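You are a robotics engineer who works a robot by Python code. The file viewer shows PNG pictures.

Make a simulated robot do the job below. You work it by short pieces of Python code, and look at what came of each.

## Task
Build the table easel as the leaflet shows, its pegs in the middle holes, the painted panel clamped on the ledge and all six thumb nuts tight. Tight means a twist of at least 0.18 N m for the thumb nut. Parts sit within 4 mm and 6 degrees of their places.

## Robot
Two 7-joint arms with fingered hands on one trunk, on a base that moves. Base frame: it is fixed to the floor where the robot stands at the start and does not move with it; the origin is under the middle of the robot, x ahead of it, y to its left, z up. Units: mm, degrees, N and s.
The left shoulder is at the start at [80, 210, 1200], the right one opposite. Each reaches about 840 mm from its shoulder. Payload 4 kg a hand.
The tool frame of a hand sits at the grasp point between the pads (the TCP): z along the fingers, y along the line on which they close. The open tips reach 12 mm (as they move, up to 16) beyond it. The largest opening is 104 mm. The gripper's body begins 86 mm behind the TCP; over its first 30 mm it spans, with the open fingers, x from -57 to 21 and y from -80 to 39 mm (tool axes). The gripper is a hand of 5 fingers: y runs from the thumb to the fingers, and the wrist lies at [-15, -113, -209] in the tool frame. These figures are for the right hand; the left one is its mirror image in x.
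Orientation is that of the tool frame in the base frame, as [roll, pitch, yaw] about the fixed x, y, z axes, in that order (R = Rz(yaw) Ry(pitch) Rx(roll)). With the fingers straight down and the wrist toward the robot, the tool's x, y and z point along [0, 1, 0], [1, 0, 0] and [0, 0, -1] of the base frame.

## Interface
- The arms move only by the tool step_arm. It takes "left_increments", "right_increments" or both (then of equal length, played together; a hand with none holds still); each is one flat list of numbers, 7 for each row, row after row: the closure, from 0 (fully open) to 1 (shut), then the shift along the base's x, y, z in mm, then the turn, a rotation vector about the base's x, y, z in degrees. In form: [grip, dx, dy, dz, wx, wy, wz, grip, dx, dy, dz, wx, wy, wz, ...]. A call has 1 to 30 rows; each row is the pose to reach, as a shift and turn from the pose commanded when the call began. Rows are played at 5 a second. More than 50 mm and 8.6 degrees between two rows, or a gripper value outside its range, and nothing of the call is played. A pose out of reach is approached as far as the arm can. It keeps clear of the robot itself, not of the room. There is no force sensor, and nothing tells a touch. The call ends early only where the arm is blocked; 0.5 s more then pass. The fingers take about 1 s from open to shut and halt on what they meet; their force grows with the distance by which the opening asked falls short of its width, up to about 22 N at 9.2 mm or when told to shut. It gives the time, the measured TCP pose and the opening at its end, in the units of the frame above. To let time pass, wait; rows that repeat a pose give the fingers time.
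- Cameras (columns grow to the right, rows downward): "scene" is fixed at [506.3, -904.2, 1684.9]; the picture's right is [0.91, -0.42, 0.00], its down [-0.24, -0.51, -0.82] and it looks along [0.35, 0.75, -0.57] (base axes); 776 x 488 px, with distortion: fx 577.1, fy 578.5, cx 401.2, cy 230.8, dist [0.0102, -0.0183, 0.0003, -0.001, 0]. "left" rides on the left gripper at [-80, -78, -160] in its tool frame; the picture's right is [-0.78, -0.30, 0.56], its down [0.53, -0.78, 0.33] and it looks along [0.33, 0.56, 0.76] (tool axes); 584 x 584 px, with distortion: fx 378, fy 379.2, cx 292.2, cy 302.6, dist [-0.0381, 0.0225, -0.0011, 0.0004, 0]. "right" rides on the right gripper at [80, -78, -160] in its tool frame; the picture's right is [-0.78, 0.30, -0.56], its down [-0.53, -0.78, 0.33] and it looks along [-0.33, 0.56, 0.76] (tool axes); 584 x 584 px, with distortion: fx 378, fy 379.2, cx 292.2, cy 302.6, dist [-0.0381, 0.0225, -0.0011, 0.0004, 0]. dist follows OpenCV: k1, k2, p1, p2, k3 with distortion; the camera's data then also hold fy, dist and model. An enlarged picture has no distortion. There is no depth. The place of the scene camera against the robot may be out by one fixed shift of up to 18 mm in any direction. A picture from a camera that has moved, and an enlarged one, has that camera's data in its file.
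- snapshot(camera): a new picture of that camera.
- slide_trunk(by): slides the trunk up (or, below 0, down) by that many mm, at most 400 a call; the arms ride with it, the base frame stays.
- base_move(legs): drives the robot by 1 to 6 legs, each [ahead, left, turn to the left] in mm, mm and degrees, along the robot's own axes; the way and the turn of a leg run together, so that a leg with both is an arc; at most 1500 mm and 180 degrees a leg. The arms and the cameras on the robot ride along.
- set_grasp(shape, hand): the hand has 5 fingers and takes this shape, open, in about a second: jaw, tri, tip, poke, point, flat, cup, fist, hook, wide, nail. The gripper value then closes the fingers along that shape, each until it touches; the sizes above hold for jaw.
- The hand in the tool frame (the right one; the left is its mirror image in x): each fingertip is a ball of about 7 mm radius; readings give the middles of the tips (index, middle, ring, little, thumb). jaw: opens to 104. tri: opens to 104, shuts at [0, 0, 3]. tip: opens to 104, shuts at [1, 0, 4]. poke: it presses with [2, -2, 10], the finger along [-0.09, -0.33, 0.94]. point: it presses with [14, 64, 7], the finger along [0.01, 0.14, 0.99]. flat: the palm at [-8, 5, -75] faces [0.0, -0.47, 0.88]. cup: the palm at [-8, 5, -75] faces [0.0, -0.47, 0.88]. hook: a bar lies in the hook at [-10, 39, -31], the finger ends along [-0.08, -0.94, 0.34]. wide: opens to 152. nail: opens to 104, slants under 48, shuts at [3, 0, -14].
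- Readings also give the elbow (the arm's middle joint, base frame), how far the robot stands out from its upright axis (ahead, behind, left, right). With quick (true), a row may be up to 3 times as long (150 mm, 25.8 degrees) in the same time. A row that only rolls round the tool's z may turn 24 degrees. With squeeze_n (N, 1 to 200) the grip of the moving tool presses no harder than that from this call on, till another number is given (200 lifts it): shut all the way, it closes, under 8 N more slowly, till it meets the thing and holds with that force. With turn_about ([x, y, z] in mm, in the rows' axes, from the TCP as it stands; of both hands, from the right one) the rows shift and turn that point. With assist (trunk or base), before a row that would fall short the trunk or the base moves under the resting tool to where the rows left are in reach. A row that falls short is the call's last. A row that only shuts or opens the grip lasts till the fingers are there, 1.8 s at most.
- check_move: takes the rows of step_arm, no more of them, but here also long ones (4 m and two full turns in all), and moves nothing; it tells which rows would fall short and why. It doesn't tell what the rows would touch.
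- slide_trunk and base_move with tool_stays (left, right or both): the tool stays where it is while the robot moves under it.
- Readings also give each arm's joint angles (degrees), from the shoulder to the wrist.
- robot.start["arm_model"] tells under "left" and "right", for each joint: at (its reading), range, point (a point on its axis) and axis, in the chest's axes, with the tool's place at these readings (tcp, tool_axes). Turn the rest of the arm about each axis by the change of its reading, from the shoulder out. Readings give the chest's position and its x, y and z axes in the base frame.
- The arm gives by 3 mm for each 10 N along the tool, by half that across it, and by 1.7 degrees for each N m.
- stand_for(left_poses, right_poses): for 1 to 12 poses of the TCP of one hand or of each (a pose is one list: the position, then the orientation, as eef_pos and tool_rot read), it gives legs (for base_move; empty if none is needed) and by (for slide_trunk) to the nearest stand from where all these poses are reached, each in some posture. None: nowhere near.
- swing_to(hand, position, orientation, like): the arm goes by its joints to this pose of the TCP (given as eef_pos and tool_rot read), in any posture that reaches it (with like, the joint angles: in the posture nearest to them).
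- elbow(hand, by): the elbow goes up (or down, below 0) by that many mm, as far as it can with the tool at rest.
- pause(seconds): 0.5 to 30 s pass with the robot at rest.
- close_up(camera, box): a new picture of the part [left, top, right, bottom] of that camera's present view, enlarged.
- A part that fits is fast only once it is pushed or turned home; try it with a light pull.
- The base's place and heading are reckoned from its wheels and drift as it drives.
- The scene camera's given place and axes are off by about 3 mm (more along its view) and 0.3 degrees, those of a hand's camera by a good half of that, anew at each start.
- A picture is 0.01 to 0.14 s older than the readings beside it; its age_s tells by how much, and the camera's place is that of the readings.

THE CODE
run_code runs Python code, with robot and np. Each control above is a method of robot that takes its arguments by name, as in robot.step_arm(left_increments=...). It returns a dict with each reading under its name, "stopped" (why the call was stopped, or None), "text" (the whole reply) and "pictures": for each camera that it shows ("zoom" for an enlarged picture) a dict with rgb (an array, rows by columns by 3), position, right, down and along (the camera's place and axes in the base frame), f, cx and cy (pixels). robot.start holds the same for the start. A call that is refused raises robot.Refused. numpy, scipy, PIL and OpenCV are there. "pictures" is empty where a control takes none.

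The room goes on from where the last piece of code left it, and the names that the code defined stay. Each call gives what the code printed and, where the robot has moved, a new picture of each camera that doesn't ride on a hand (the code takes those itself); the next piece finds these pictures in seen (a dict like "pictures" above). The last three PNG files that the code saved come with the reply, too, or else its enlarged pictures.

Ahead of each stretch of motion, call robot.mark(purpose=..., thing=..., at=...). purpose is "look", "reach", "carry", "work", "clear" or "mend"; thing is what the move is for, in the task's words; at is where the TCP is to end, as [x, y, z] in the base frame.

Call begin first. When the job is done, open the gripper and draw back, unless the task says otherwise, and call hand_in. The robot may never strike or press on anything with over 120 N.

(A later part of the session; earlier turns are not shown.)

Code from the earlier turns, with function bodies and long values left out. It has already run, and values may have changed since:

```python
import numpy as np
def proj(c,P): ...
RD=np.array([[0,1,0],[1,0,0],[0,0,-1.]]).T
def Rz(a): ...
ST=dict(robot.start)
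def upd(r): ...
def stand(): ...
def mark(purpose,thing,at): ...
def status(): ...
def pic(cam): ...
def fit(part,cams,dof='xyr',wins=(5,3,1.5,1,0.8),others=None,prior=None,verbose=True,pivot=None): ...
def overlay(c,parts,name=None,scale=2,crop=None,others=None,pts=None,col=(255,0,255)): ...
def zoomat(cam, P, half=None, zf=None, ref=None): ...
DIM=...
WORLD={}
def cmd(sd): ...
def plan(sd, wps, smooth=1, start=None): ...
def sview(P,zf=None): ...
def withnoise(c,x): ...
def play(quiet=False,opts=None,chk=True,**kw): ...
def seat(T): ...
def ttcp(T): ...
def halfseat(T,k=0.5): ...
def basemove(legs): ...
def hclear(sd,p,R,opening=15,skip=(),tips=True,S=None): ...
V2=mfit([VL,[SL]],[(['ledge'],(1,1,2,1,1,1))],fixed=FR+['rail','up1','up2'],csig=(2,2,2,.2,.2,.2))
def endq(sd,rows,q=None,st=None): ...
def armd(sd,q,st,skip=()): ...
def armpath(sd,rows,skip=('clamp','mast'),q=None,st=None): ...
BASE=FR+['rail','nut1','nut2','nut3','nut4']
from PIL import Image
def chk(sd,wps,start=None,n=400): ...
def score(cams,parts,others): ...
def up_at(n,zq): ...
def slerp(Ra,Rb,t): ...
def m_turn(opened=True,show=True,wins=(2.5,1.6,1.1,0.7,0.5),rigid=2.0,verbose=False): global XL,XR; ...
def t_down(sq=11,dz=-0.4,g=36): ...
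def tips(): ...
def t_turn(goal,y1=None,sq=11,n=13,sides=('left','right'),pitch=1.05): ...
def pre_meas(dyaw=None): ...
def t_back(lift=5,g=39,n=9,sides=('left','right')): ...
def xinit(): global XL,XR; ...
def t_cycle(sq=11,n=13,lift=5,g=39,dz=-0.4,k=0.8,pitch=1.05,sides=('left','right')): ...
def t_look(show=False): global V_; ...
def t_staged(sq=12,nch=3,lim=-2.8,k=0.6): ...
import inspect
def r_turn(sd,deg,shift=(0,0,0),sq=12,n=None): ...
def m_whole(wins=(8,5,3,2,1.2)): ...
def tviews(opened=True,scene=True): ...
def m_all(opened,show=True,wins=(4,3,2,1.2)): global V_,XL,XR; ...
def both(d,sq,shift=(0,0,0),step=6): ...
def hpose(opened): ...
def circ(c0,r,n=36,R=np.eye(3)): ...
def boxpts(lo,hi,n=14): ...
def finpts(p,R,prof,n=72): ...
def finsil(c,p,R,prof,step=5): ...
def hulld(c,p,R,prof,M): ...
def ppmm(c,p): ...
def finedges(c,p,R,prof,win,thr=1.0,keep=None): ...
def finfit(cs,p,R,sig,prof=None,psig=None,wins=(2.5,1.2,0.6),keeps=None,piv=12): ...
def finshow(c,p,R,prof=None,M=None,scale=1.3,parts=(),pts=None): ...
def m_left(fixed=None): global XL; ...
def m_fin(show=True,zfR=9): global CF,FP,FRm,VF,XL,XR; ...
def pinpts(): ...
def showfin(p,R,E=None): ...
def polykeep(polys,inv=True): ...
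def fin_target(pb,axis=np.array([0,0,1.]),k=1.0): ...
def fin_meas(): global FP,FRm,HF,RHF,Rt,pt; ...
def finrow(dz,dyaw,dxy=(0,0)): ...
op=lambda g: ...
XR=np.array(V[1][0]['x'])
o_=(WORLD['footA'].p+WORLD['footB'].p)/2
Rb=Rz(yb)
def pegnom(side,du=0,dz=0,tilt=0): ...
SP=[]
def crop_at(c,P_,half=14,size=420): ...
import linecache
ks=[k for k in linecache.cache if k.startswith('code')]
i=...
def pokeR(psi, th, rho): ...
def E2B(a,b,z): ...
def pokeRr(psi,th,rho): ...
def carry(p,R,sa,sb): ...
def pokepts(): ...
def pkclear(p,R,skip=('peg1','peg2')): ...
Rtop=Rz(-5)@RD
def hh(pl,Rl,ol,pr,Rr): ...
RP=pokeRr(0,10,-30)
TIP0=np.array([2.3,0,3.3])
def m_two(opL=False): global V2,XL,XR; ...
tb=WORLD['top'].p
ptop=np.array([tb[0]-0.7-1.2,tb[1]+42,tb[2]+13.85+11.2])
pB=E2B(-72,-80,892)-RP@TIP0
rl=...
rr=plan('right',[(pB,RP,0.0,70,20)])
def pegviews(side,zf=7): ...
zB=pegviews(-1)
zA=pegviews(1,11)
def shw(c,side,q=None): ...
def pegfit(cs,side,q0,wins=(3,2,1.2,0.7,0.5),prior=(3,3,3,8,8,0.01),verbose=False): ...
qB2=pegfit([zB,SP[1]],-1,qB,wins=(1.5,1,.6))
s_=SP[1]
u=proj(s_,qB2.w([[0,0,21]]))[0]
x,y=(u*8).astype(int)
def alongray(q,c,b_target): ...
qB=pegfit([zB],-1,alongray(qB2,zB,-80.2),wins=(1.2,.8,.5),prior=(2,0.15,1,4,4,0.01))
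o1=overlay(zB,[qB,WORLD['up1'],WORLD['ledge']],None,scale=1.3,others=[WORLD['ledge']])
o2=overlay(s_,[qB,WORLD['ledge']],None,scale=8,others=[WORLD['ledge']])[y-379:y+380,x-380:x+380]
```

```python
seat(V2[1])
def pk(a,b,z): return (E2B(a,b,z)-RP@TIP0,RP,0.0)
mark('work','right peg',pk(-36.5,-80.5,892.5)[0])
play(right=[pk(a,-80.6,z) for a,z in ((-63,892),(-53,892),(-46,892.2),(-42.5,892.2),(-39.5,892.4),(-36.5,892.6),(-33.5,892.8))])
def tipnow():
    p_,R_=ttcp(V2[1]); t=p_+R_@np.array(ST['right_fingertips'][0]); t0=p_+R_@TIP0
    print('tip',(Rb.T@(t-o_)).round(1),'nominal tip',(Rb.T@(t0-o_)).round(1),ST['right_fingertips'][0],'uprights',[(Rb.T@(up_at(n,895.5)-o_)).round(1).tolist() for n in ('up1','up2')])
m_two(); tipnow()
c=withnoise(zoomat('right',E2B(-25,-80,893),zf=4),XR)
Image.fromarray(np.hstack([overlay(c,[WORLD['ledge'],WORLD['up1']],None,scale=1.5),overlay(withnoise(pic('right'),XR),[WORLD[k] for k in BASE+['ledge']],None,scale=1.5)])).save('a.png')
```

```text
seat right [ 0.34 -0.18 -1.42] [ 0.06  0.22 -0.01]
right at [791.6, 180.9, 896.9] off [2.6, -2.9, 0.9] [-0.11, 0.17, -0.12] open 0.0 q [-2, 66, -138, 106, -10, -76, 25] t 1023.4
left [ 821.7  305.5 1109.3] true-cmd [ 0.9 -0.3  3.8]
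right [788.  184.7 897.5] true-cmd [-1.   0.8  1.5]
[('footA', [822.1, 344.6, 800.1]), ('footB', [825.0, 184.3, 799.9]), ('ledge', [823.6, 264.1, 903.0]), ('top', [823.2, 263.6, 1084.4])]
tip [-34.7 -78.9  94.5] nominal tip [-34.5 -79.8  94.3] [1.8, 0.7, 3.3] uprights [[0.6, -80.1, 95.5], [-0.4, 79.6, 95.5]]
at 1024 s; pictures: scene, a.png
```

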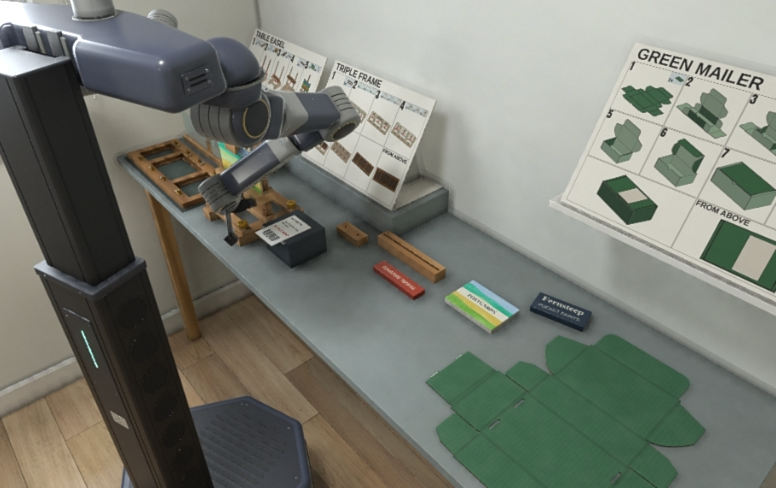

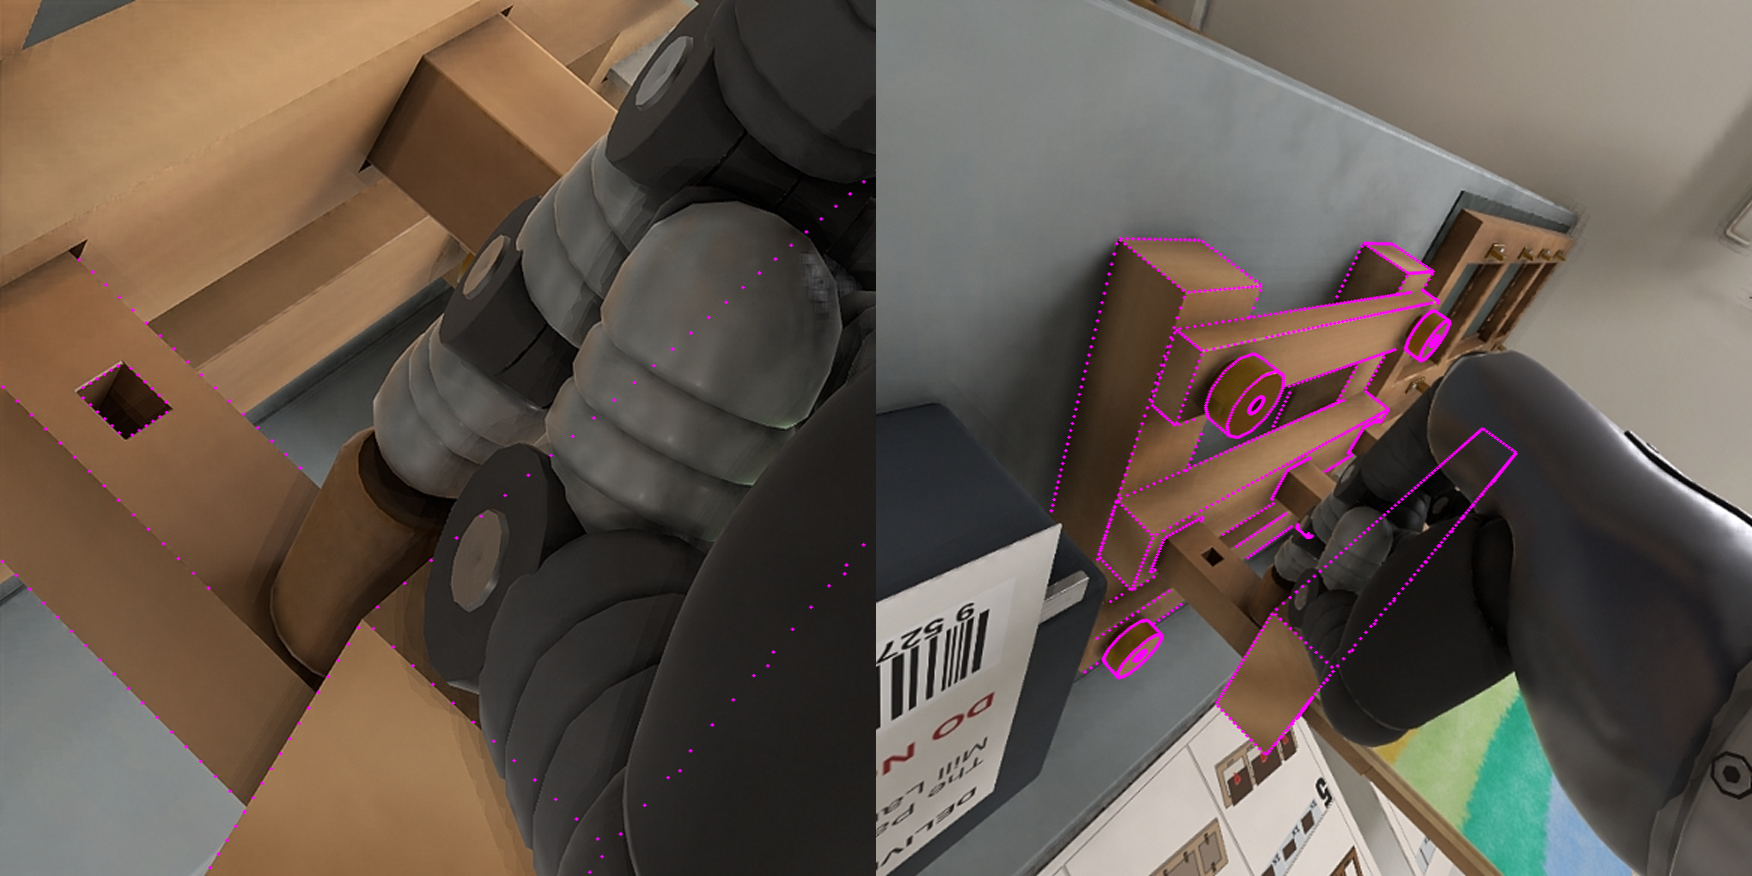

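```python
def rimview(side):
    q=pegnom(side); un='up1' if side<0 else 'up2'; c=withnoise(zoomat('right',q.w([0,0,8]),zf=8),XR)
    hp=up_at(un,895.6)+Rb@[-8.5,0,0]; pts=np.vstack([circ([0,0,d_],7.45,40)@q.R.T+hp for d_ in (0.6,)])
    return overlay(c,[WORLD['ledge'],WORLD[un]],None,scale=1.4,pts=pts,others=[WORLD['ledge']])
a1=rimview(-1)
play(right=[pk(a,-80.9,892.2) for a in (-32,-30.3,-30.3)])
m_two(); tipnow()
Image.fromarray(np.hstack([a1,rimview(-1)])).save('a.png')
```

```text
right at [794.9, 180.3, 897.3] off [2.7, -3.3, 1.9] [0.02, -0.01, 0.12] open 0.0 q [-2, 67, -138, 106, -11, -75, 25] t 1024.4
left [ 821.5  305.5 1109.3] true-cmd [ 0.7 -0.2  3.8]
right [789.  184.4 897.1] true-cmd [-3.2  0.8  1.7]
[('footA', [822.1, 344.6, 800.1]), ('footB', [825.0, 184.3, 799.9]), ('ledge', [823.6, 264.1, 903.0]), ('top', [823.2, 263.6, 1084.4])]
tip [-33.6 -79.2  94. ] nominal tip [-33.5 -80.   93.9] [1.8, 0.7, 3.3] uprights [[0.7, -80.1, 95.5], [-0.5, 79.6, 95.5]]
at 1024 s; pictures: scene, a.png
```

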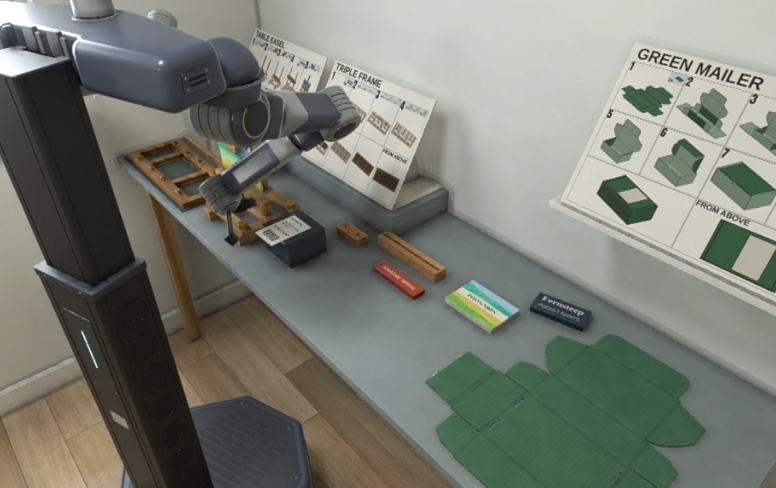

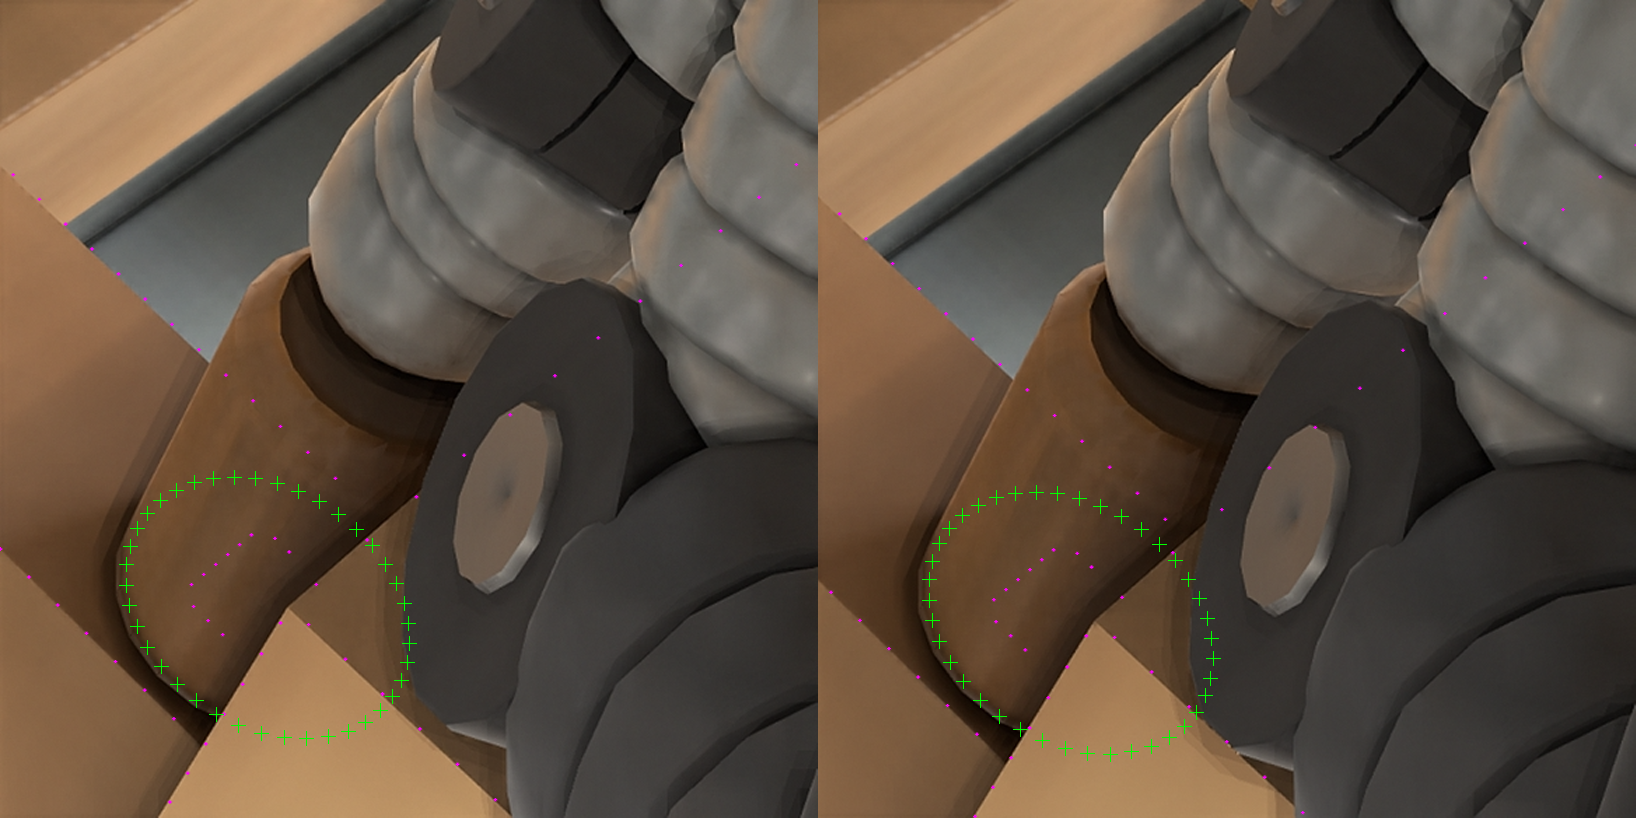

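```python
mark('reach','left peg',pk(-66,80,892)[0])
play(right=[pk(-35,-80.9,892),pk(-45,-80.9,891.5),pk(-58,-76,891.5),pk(-66,-62,891.5)])
m_two(); zB=pegviews(-1)
qB=pegfit([zB],-1,pegnom(-1,0,-0.5,1.5),wins=(2,1.2,.8,.5),prior=(2,0.15,1,4,4,0.01))
oB=np.hstack([overlay(zB,[qB,WORLD['up1'],WORLD['ledge']],None,scale=1.3,others=[WORLD['ledge']]),rimview(-1)[:759,:759]])
halfseat(V2[1],0.7)
rr=plan('right',[(*pk(-68,10,892),150,20),(*pk(-66,80,892),120,20)]); print(armpath('right',rr,skip=()),[pkclear(p,R) for p,R,g in rr])
play(right=rr)
m_two(); zA=pegviews(1)
qA=pegfit([zA],1,pegnom(1,4.5,-1,3),wins=(3,2,1.2,.8,.5),prior=(2,0.15,1,4,4,0.01))
oA=np.hstack([overlay(zA,[qA,WORLD['up2'],WORLD['ledge']],None,scale=1.3,others=[WORLD['ledge']]),rimview(1)[:759,:759]])
Image.fromarray(np.vstack([oB,oA])).save('a.png')
q=np.array(ST['right_joint angles'],float); print(armd('right',q,np.array(stand())),ST['right_elbow'],armpath('right',[pk(-30,80,892)],skip=()))
```

```text
right at [761.3, 198.3, 894.3] off [5.1, -3.6, -0.4] [-0.0, -0.32, -0.19] open 0.0 q [-8, 62, -133, 103, -9, -80, 22] t 1026.3
left [ 821.7  305.2 1109.5] true-cmd [ 0.9 -0.5  4. ]
right [756.4 201.5 896. ] true-cmd [ 0.2 -0.5  1.3]
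[('footA', [822.2, 344.6, 800.1]), ('footB', [824.8, 184.3, 799.9]), ('ledge', [823.5, 264.2, 903.0]), ('top', [823.1, 263.3, 1084.5])]
side -1 shoulder [ -7.1 -80.1  95.1] end [-28.4 -80.1  94. ] droop 3.1 yaw -0.0 score 20 upright [  0.4 -80.1  95.5]
[(104, 'label'), (95, 'top'), (81, 'top'), (69, 'top'), (61, 'top'), (55, 'top'), (51, 'top')] [(20.9, 'ledge'), (21.7, 'ledge'), (22.3, 'ledge'), (22.1, 'ledge'), (21.5, 'ledge'), (20.9, 'ledge'), (20.6, 'ledge')]
right at [759.5, 340.5, 893.0] off [5.5, -3.5, -2.2] [0.05, 0.04, -0.2] open 0.0 q [-27, 64, -115, 76, 5, -66, 13] t 1028.1
left [ 821.6  305.8 1109.3] true-cmd [0.9 0.1 3.8]
right [753.3 345.  895.5] true-cmd [-0.7  1.1  0.3]
[('footA', [822.2, 344.6, 800.0]), ('footB', [824.9, 184.3, 799.9]), ('ledge', [823.5, 264.4, 902.8]), ('top', [823.1, 263.9, 1084.4])]
side 1 shoulder [-15.   80.   95.1] end [-36.3  80.   94.2] droop 2.4 yaw 0.1 score 26 upright [-0.3 79.8 95.5]
(53, 'top') [759.8, 264.2, 1172.1] [(35, 'top')]
at 1028 s; pictures: scene, a.png
```

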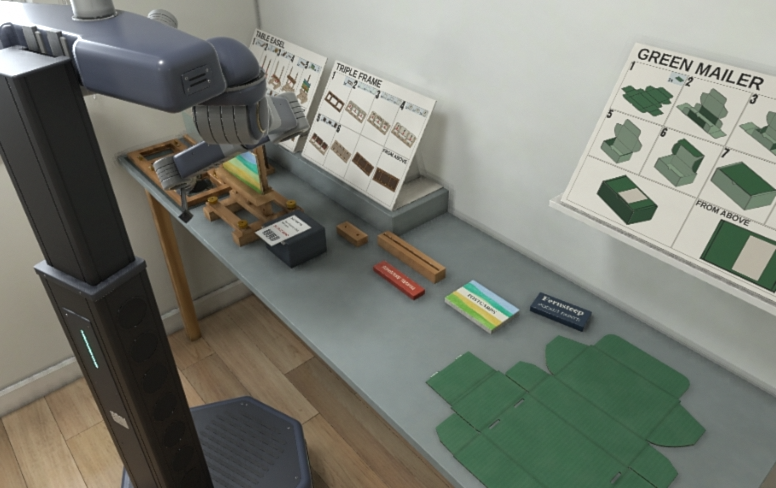

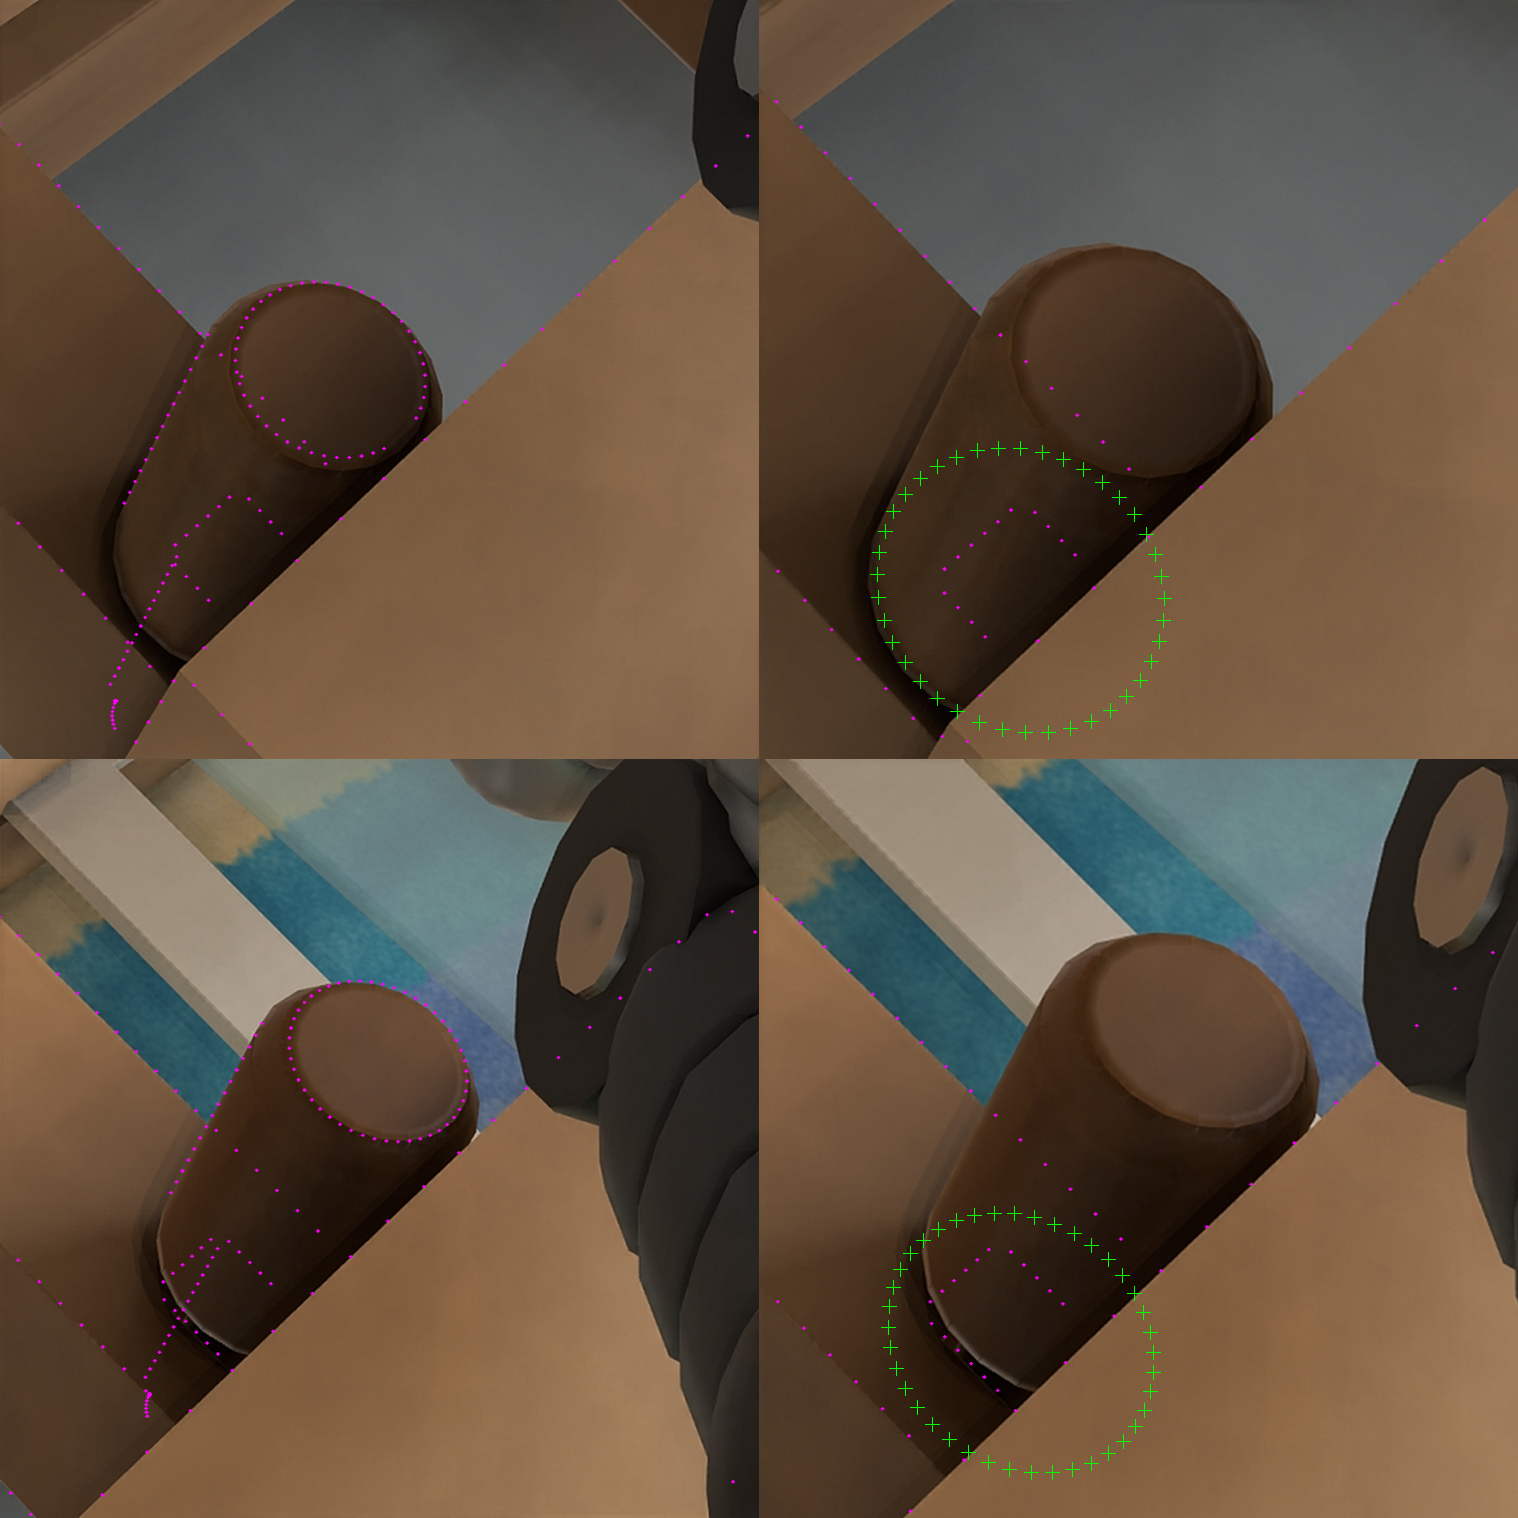

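```python
seat(V2[1])
mark('work','left peg',pk(-35.6,80,892.5)[0])
play(right=[pk(a,79.6,z) for a,z in ((-58,892),(-50,892),(-45,892),(-42,892),(-39,892),(-36,892),(-33.5,892),(-31.3,892),(-31.3,892))])
m_two(); tipnow()
Image.fromarray(np.hstack([rimview(1),overlay(withnoise(pic('right'),XR),[WORLD[k] for k in BASE+['ledge']],None,scale=1.4)])).save('a.png')
```

```text
seat right [-0.72  1.07  0.29] [ 0.22 -0.07 -0.07]
right at [792.6, 340.7, 893.9] off [3.9, -3.4, -1.3] [-0.29, 0.51, 0.01] open 0.0 q [-23, 65, -116, 76, 5, -61, 12] t 1030.3
left [ 821.6  306.  1109.5] true-cmd [0.8 0.3 4. ]
right [785.7 344.2 894.5] true-cmd [-3.   0.2 -0.8]
[('footA', [822.4, 344.5, 800.0]), ('footB', [824.9, 184.2, 799.9]), ('ledge', [823.7, 264.4, 902.9]), ('top', [823.3, 263.9, 1084.4])]
tip [-35.   80.2  91.6] nominal tip [-34.3  79.8  91.3] [2.0, 0.5, 2.7] uprights [[0.5, -79.9, 95.5], [0.1, 79.8, 95.5]]
at 1030 s; pictures: scene, a.png
```

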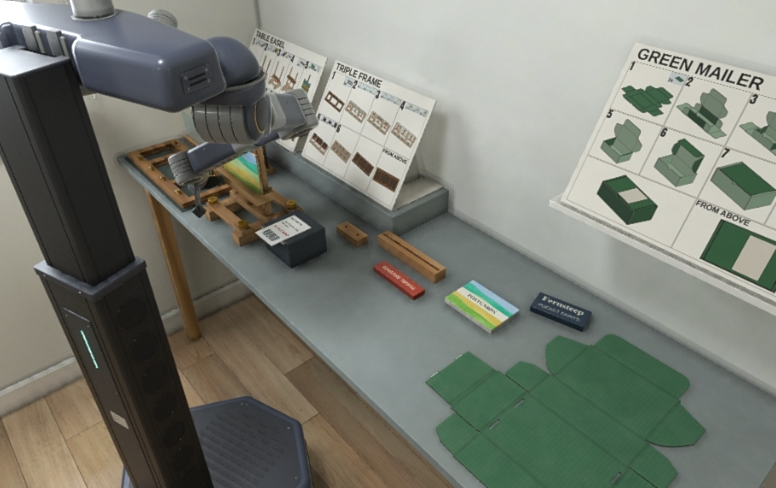

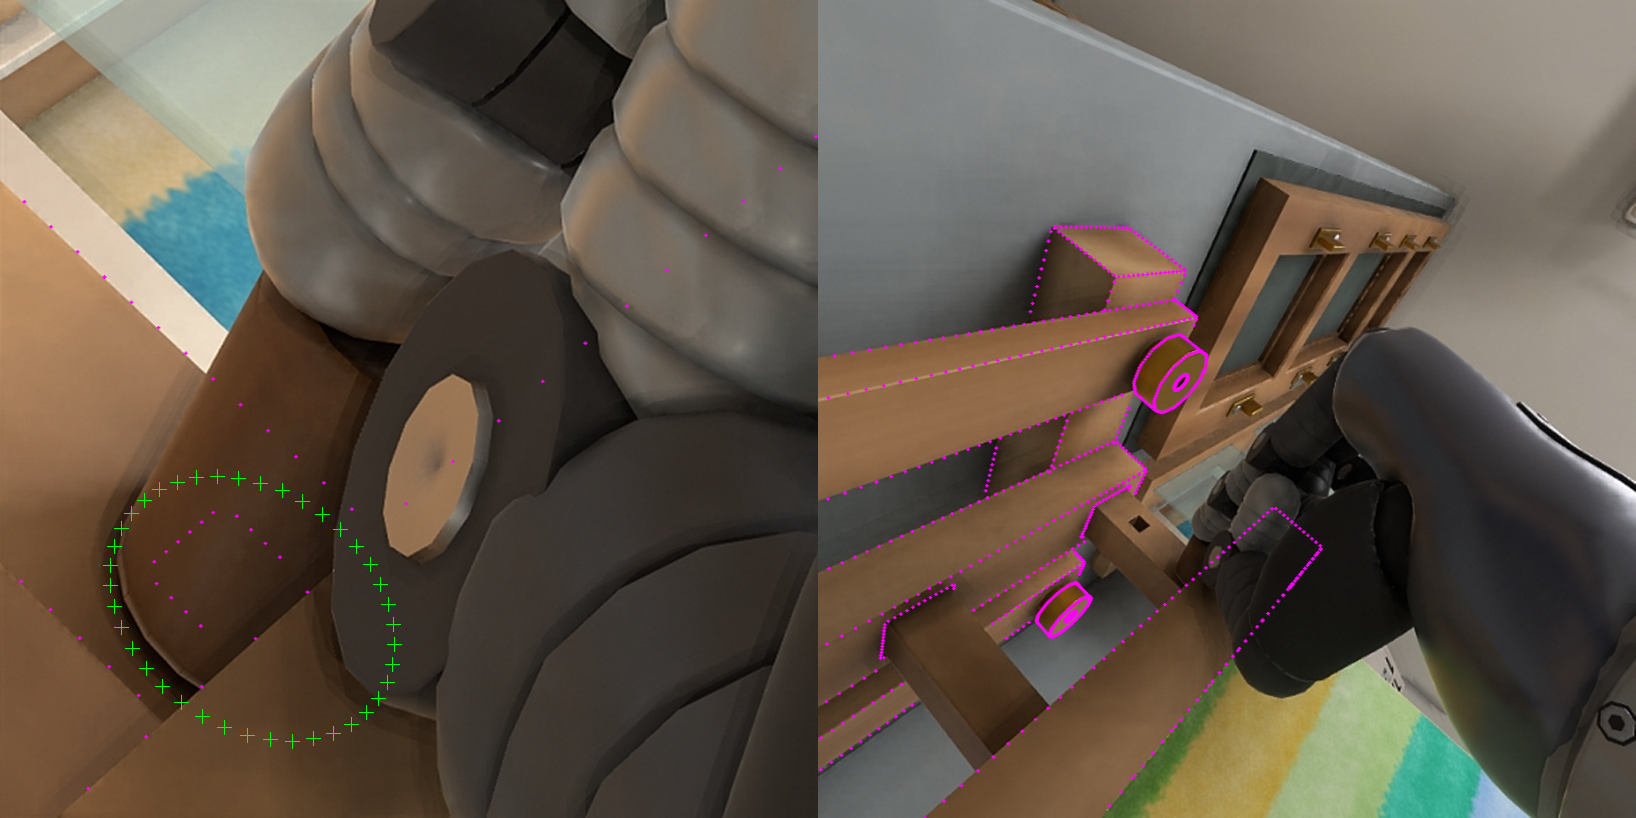

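```python
a1=rimview(1)
play(right=[pk(-31.8,79.6,893.2),pk(-31,79.6,894.2),pk(-30,79.6,894.4),pk(-30,79.6,894.4)])
m_two(); tipnow()
Image.fromarray(np.hstack([a1,rimview(1)])).save('a.png')
```

```text
right at [792.5, 339.4, 896.0] off [2.5, -4.7, -1.6] [-0.31, 0.71, 0.05] open 0.0 q [-23, 65, -116, 76, 5, -61, 12] t 1031.2
left [ 821.8  306.1 1109.5] true-cmd [1.1 0.4 4. ]
right [785.9 343.8 896.4] true-cmd [-4.1 -0.3 -1.3]
[('footA', [822.4, 344.5, 800.0]), ('footB', [825.0, 184.3, 799.9]), ('ledge', [823.8, 264.5, 902.9]), ('top', [823.5, 263.9, 1084.4])]
tip [-34.8  79.8  93.5] nominal tip [-34.1  79.4  93.2] [2.0, 0.5, 2.7] uprights [[0.6, -79.8, 95.5], [0.2, 79.9, 95.5]]
at 1031 s; pictures: scene, a.png
```

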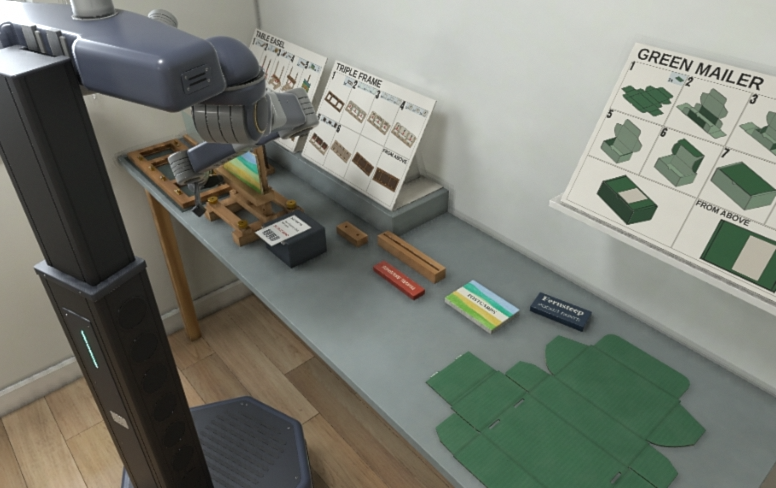

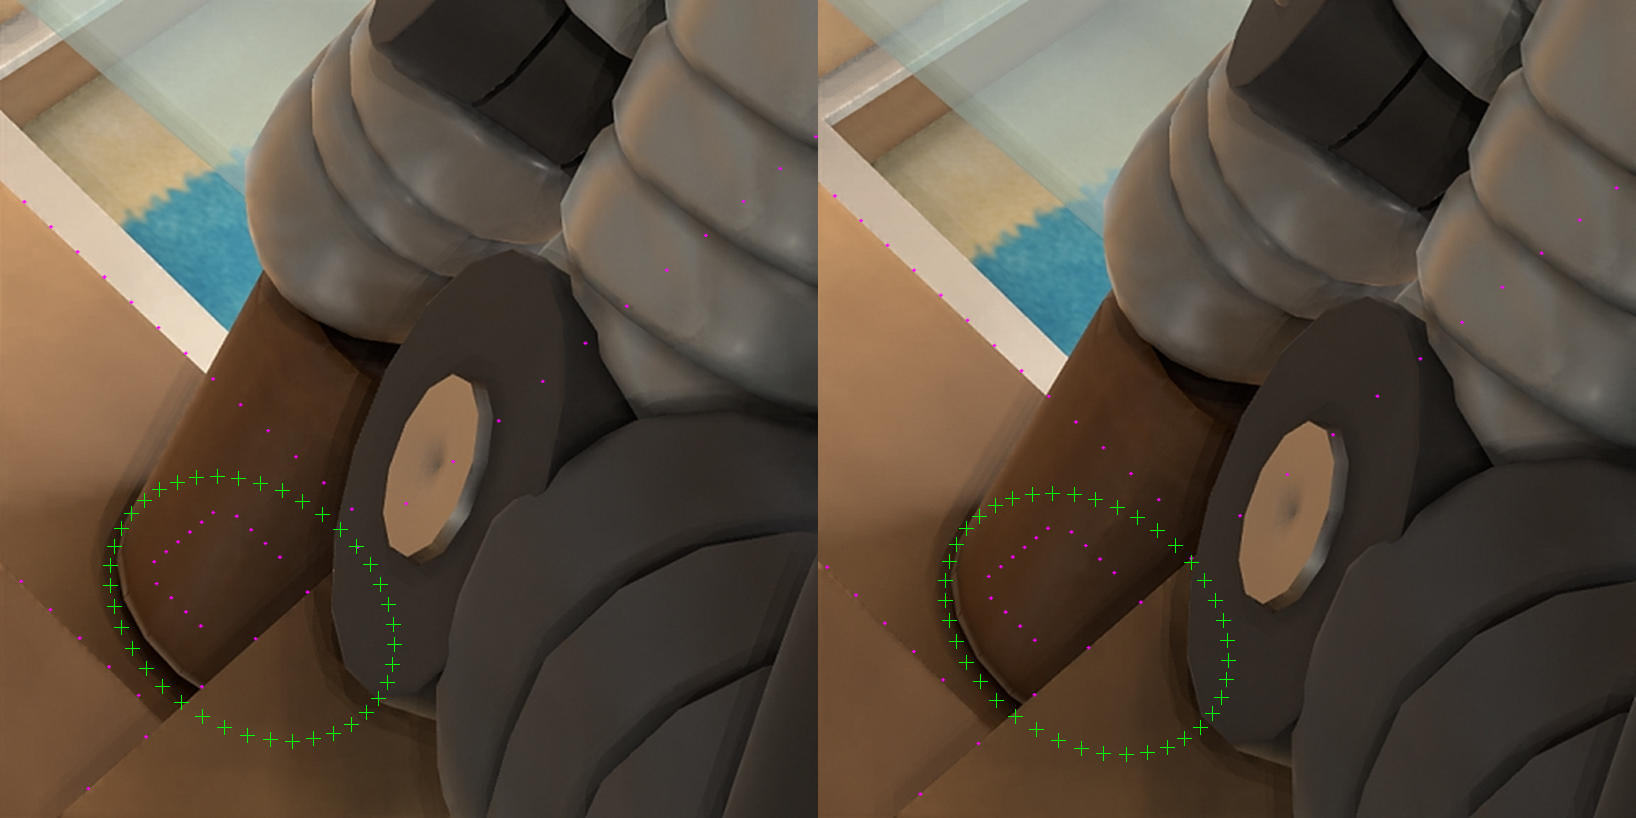

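```python
mark('clear','left peg',pk(-100,-70,915)[0])
play(right=[pk(-34,79.6,894),pk(-44,79.6,893),pk(-57,79,893),pk(-68,72,893)])
m_two(); zA=pegviews(1)
qA=pegfit([zA],1,pegnom(1,0.3,-0.5,2),wins=(2,1.2,.8,.5),prior=(2,0.15,1,4,4,0.01))
Image.fromarray(np.hstack([overlay(zA,[qA,WORLD['up2'],WORLD['ledge']],None,scale=1.3,others=[WORLD['ledge']]),rimview(1)[:759,:759]])).save('a.png')
halfseat(V2[1],0.6)
pl0,Rl0=cmd('left'); pLe=np.array([790,420,1180.]); RLe=Rz(-30)@RD
up_=[(pl0+[0,0,3],Rl0,1.0),(pl0+[0,0,8],Rl0,1.0)]
rl=up_+plan('left',[(pl0+[0,3,45],Rl0,1.0,110,20),(pl0+[-8,40,70],slerp(Rl0,RLe,0.3),0.85,150,30),(pLe,RLe,0.0,150,30)],start=up_[-1][:2]) if 0 else None
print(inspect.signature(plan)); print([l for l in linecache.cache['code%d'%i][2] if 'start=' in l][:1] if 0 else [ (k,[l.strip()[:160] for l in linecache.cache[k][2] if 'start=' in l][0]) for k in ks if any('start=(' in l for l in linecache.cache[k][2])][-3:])
```

```text
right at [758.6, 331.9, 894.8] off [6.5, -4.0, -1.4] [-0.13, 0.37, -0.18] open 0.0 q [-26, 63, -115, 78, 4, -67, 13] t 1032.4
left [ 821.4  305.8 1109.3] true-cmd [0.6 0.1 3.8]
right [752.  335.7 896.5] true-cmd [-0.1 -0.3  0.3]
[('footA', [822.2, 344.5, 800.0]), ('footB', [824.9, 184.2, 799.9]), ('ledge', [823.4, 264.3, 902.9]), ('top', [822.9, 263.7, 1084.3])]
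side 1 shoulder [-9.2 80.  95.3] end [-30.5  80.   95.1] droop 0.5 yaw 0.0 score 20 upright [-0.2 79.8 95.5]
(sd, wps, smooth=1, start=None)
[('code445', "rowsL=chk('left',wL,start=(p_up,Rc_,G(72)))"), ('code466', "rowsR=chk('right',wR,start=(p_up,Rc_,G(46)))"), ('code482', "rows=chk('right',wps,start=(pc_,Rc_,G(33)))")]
at 1032 s; pictures: scene, a.png
```

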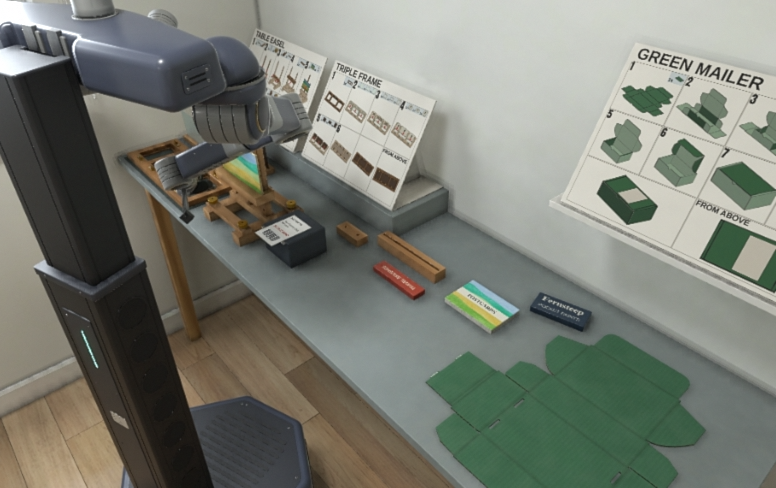

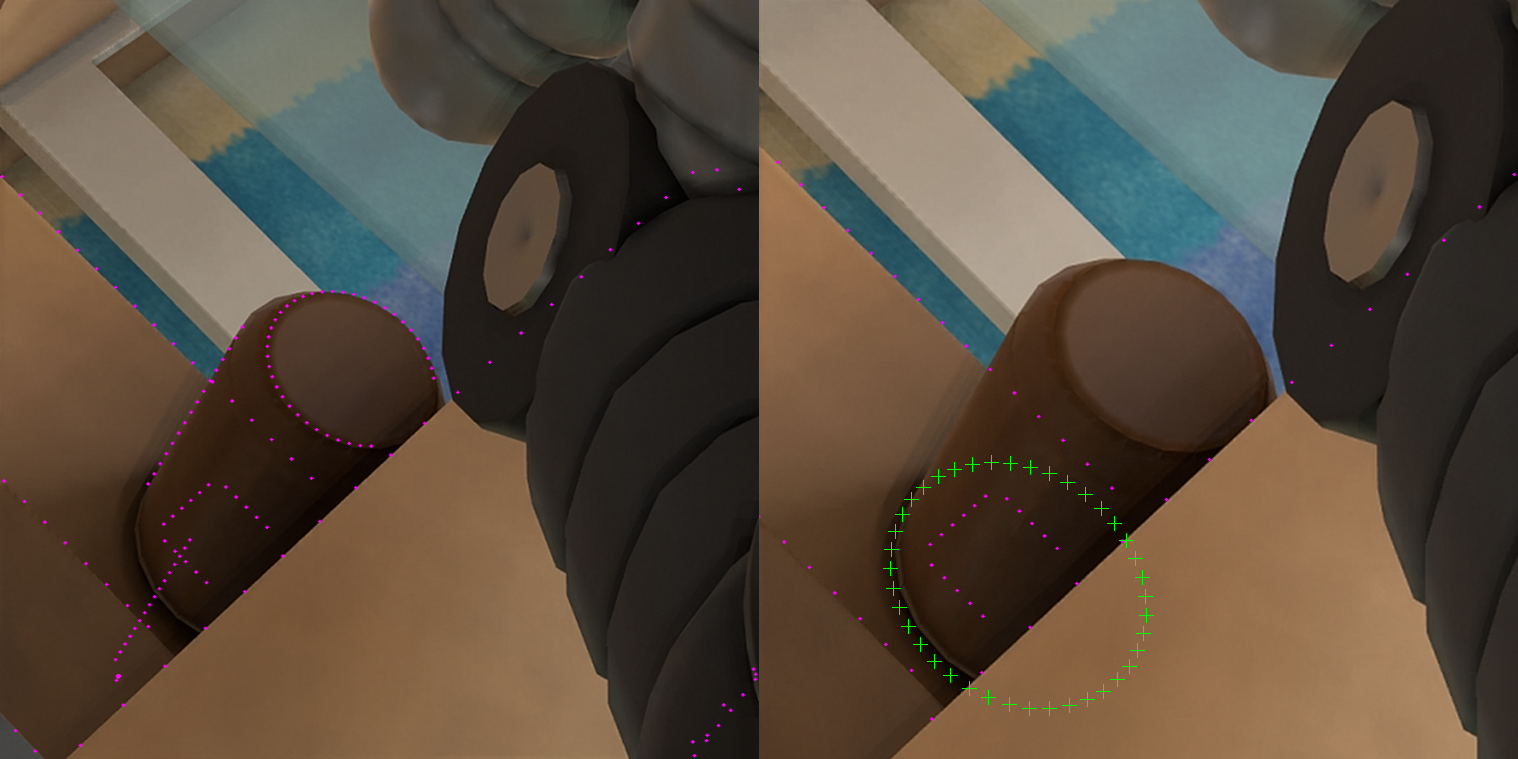

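```python
rl=up_+chk('left',[(pl0+[0,2,45],Rl0,1.0,110,20),(pl0+[-8,35,70],slerp(Rl0,RLe,0.3),0.9,150,30),(pLe,RLe,0.0,150,30)],start=(up_[-1][0],Rl0,1.0))
rr=chk('right',[(*pk(-78,10,896),140,20),(*pk(-85,-62,898),120,20)])
print([hclear('left',p,R,opening=104*(1-g),skip=('top',)) for p,R,g in rl],endq('left',rl)[1],endq('right',rr)[1],min(pkclear(p,R) for p,R,g in rr))
assert min(hclear('left',p,R,opening=104*(1-g),skip=('top',))[0] for p,R,g in rl)>4
mark('clear','easel',pLe)
play(left=rl,right=rr,opts=dict(squeeze_n=200))
m_two(True); zB=pegviews(-1)
qB=pegfit([zB],-1,pegnom(-1,0,-0.5,1.5),wins=(2,1.2,.8,.5),prior=(2,0.15,1,4,4,0.01))
Image.fromarray(np.hstack([overlay(zB,[qB,WORLD['up1'],WORLD['ledge']],None,scale=1.3,others=[WORLD['ledge']]),rimview(-1)[:759,:759]])).save('a.png')
```

```text
9 1 every row is in reach
7 1 every row is in reach
[(6.0, 'nut6'), (6.0, 'nut6'), (7.5, 'nut6'), (15.2, 'fin'), (29.2, 'fin'), (49.1, 'fin'), (52.8, 'nut6'), (54.0, 'nut6'), (56.6, 'nut6'), (60.3, 'nut6'), (62.3, 'nut6')] 22.961869807163524 16.973218903662456 (23.7, 'ledge')
left at [794.2, 414.4, 1179.2] off [4.2, -5.6, -0.8] [-0.4, 0.11, -0.35] open 97.8 q [78, 87, -68, 104, 107, -78, -23] t 1035.2
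right at [742.7, 197.7, 900.1] off [5.5, -4.0, -1.1] [0.0, -0.07, -0.07] open 0.0 q [-11, 61, -132, 104, -8, -83, 22] t 1035.2
left [ 789.5  418.  1179.5] true-cmd [-0.5 -2.  -0.5]
right [737.4 201.2 901.1] true-cmd [ 0.2 -0.5 -0.1]
[('footA', [822.3, 344.7, 800.0]), ('footB', [824.9, 184.4, 799.9]), ('ledge', [823.3, 264.3, 902.9]), ('top', [822.1, 263.5, 1084.5])]
side -1 shoulder [ -7.6 -80.   95. ] end [-28.9 -80.   94.1] droop 2.6 yaw -0.0 score 21 upright [  0.3 -79.9  95.5]
at 1035 s; pictures: scene, a.png
```

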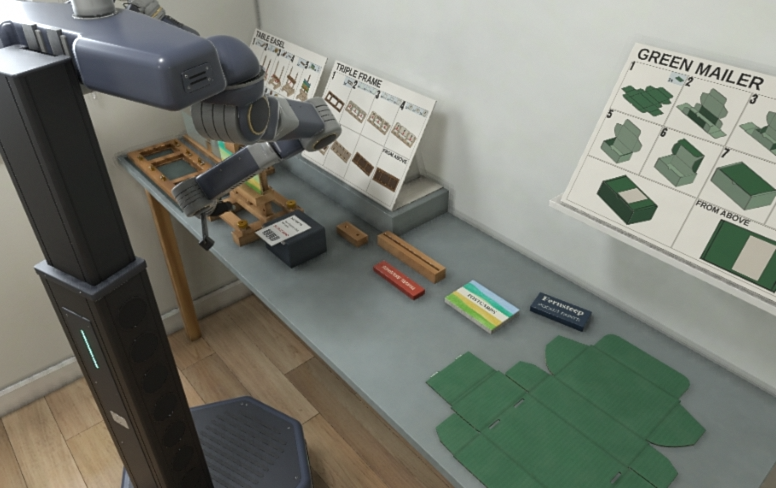

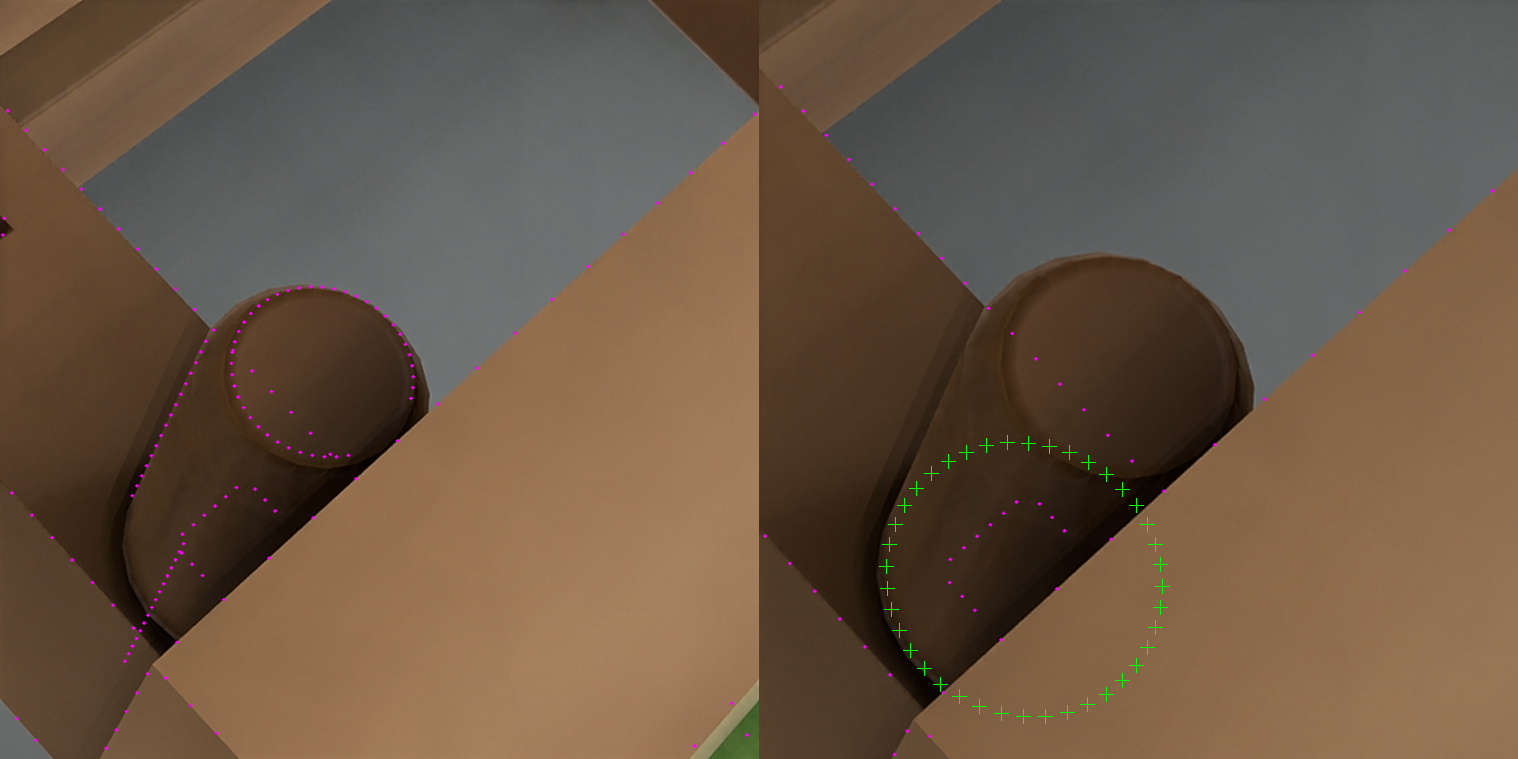

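```python
st=np.array(stand()); h_=np.radians(st[2]); qR=np.array(ST['right_joint angles'],float); qL=np.array(ST['left_joint angles'],float)
for d in (0,40,100,180,300):
    dv=-d*np.array([np.cos(h_),np.sin(h_),0]); s2_=st+np.r_[dv[:2],0,0]
    print(d,pkclear(cmd('right')[0]+dv,RP),armd('right',qR,s2_),hclear('left',cmd('left')[0]+dv,RLe,104),armd('left',qL,s2_))
mark('clear','easel',cmd('right')[0]-300*np.array([np.cos(h_),np.sin(h_),0]))
r=basemove([[-300,0,0]])
r=upd(robot.set_grasp(shape='jaw',hand='right')); status()
a=sview(np.array([822,264,1075.]),5); b=sview(np.array([822,264,880.]),5)
Image.fromarray(np.vstack([a['rgb'],b['rgb']])).resize((1164,1464),Image.BICUBIC).save('c.png')
Image.fromarray(np.hstack([pic('left')['rgb'],pic('right')['rgb']])).save('a.png')
```

```text
0 (36.2, 'nut1') (118, 'label') (62.3, 'nut6') (214, 'nut6')
40 (47.0, 'nut1') (143, 'label') (59.7, 'nut6') (222, 'fin')
100 (93.9, 'table') (181, 'top') (79.0, 'nut6') (240, 'fin')
180 (132.9, 'table') (227, 'top') (127.7, 'fin') (280, 'fin')
300 (227.5, 'table') (297, 'label') (225.4, 'fin') (362, 'fin')
left at [512.1, 318.1, 1180.9] off [-2.2, -4.2, 0.9] [-0.19, -0.12, -0.05] open 104.0 q [78, 87, -68, 104, 107, -78, -23] t 1037.3
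right at [462.2, 100.0, 901.6] off [0.7, -3.9, 0.4] [-0.12, -0.33, 0.03] open 0.0 q [-11, 61, -132, 104, -8, -83, 22] t 1037.3
stand [ 203.39  -84.63   19.45 1301.1 ]
left [ 518.4   320.32 1178.6 ] rot [ -0.29   0.08 -30.05] open 104.0 tri q [78, 87, -68, 104, 107, -78, -23] elb [149.0, 433.0, 1281.0]
right [465.59 102.9  899.8 ] rot [-62.92 -51.19 113.94] open 95.8 jaw q [-11, 61, -132, 104, -8, -83, 22] elb [584.0, -133.0, 1167.0]
stand [ 203.39  -84.63   19.45 1300.7 ] t 1038.2
at 1038 s; pictures: scene, c.png, a.png
```

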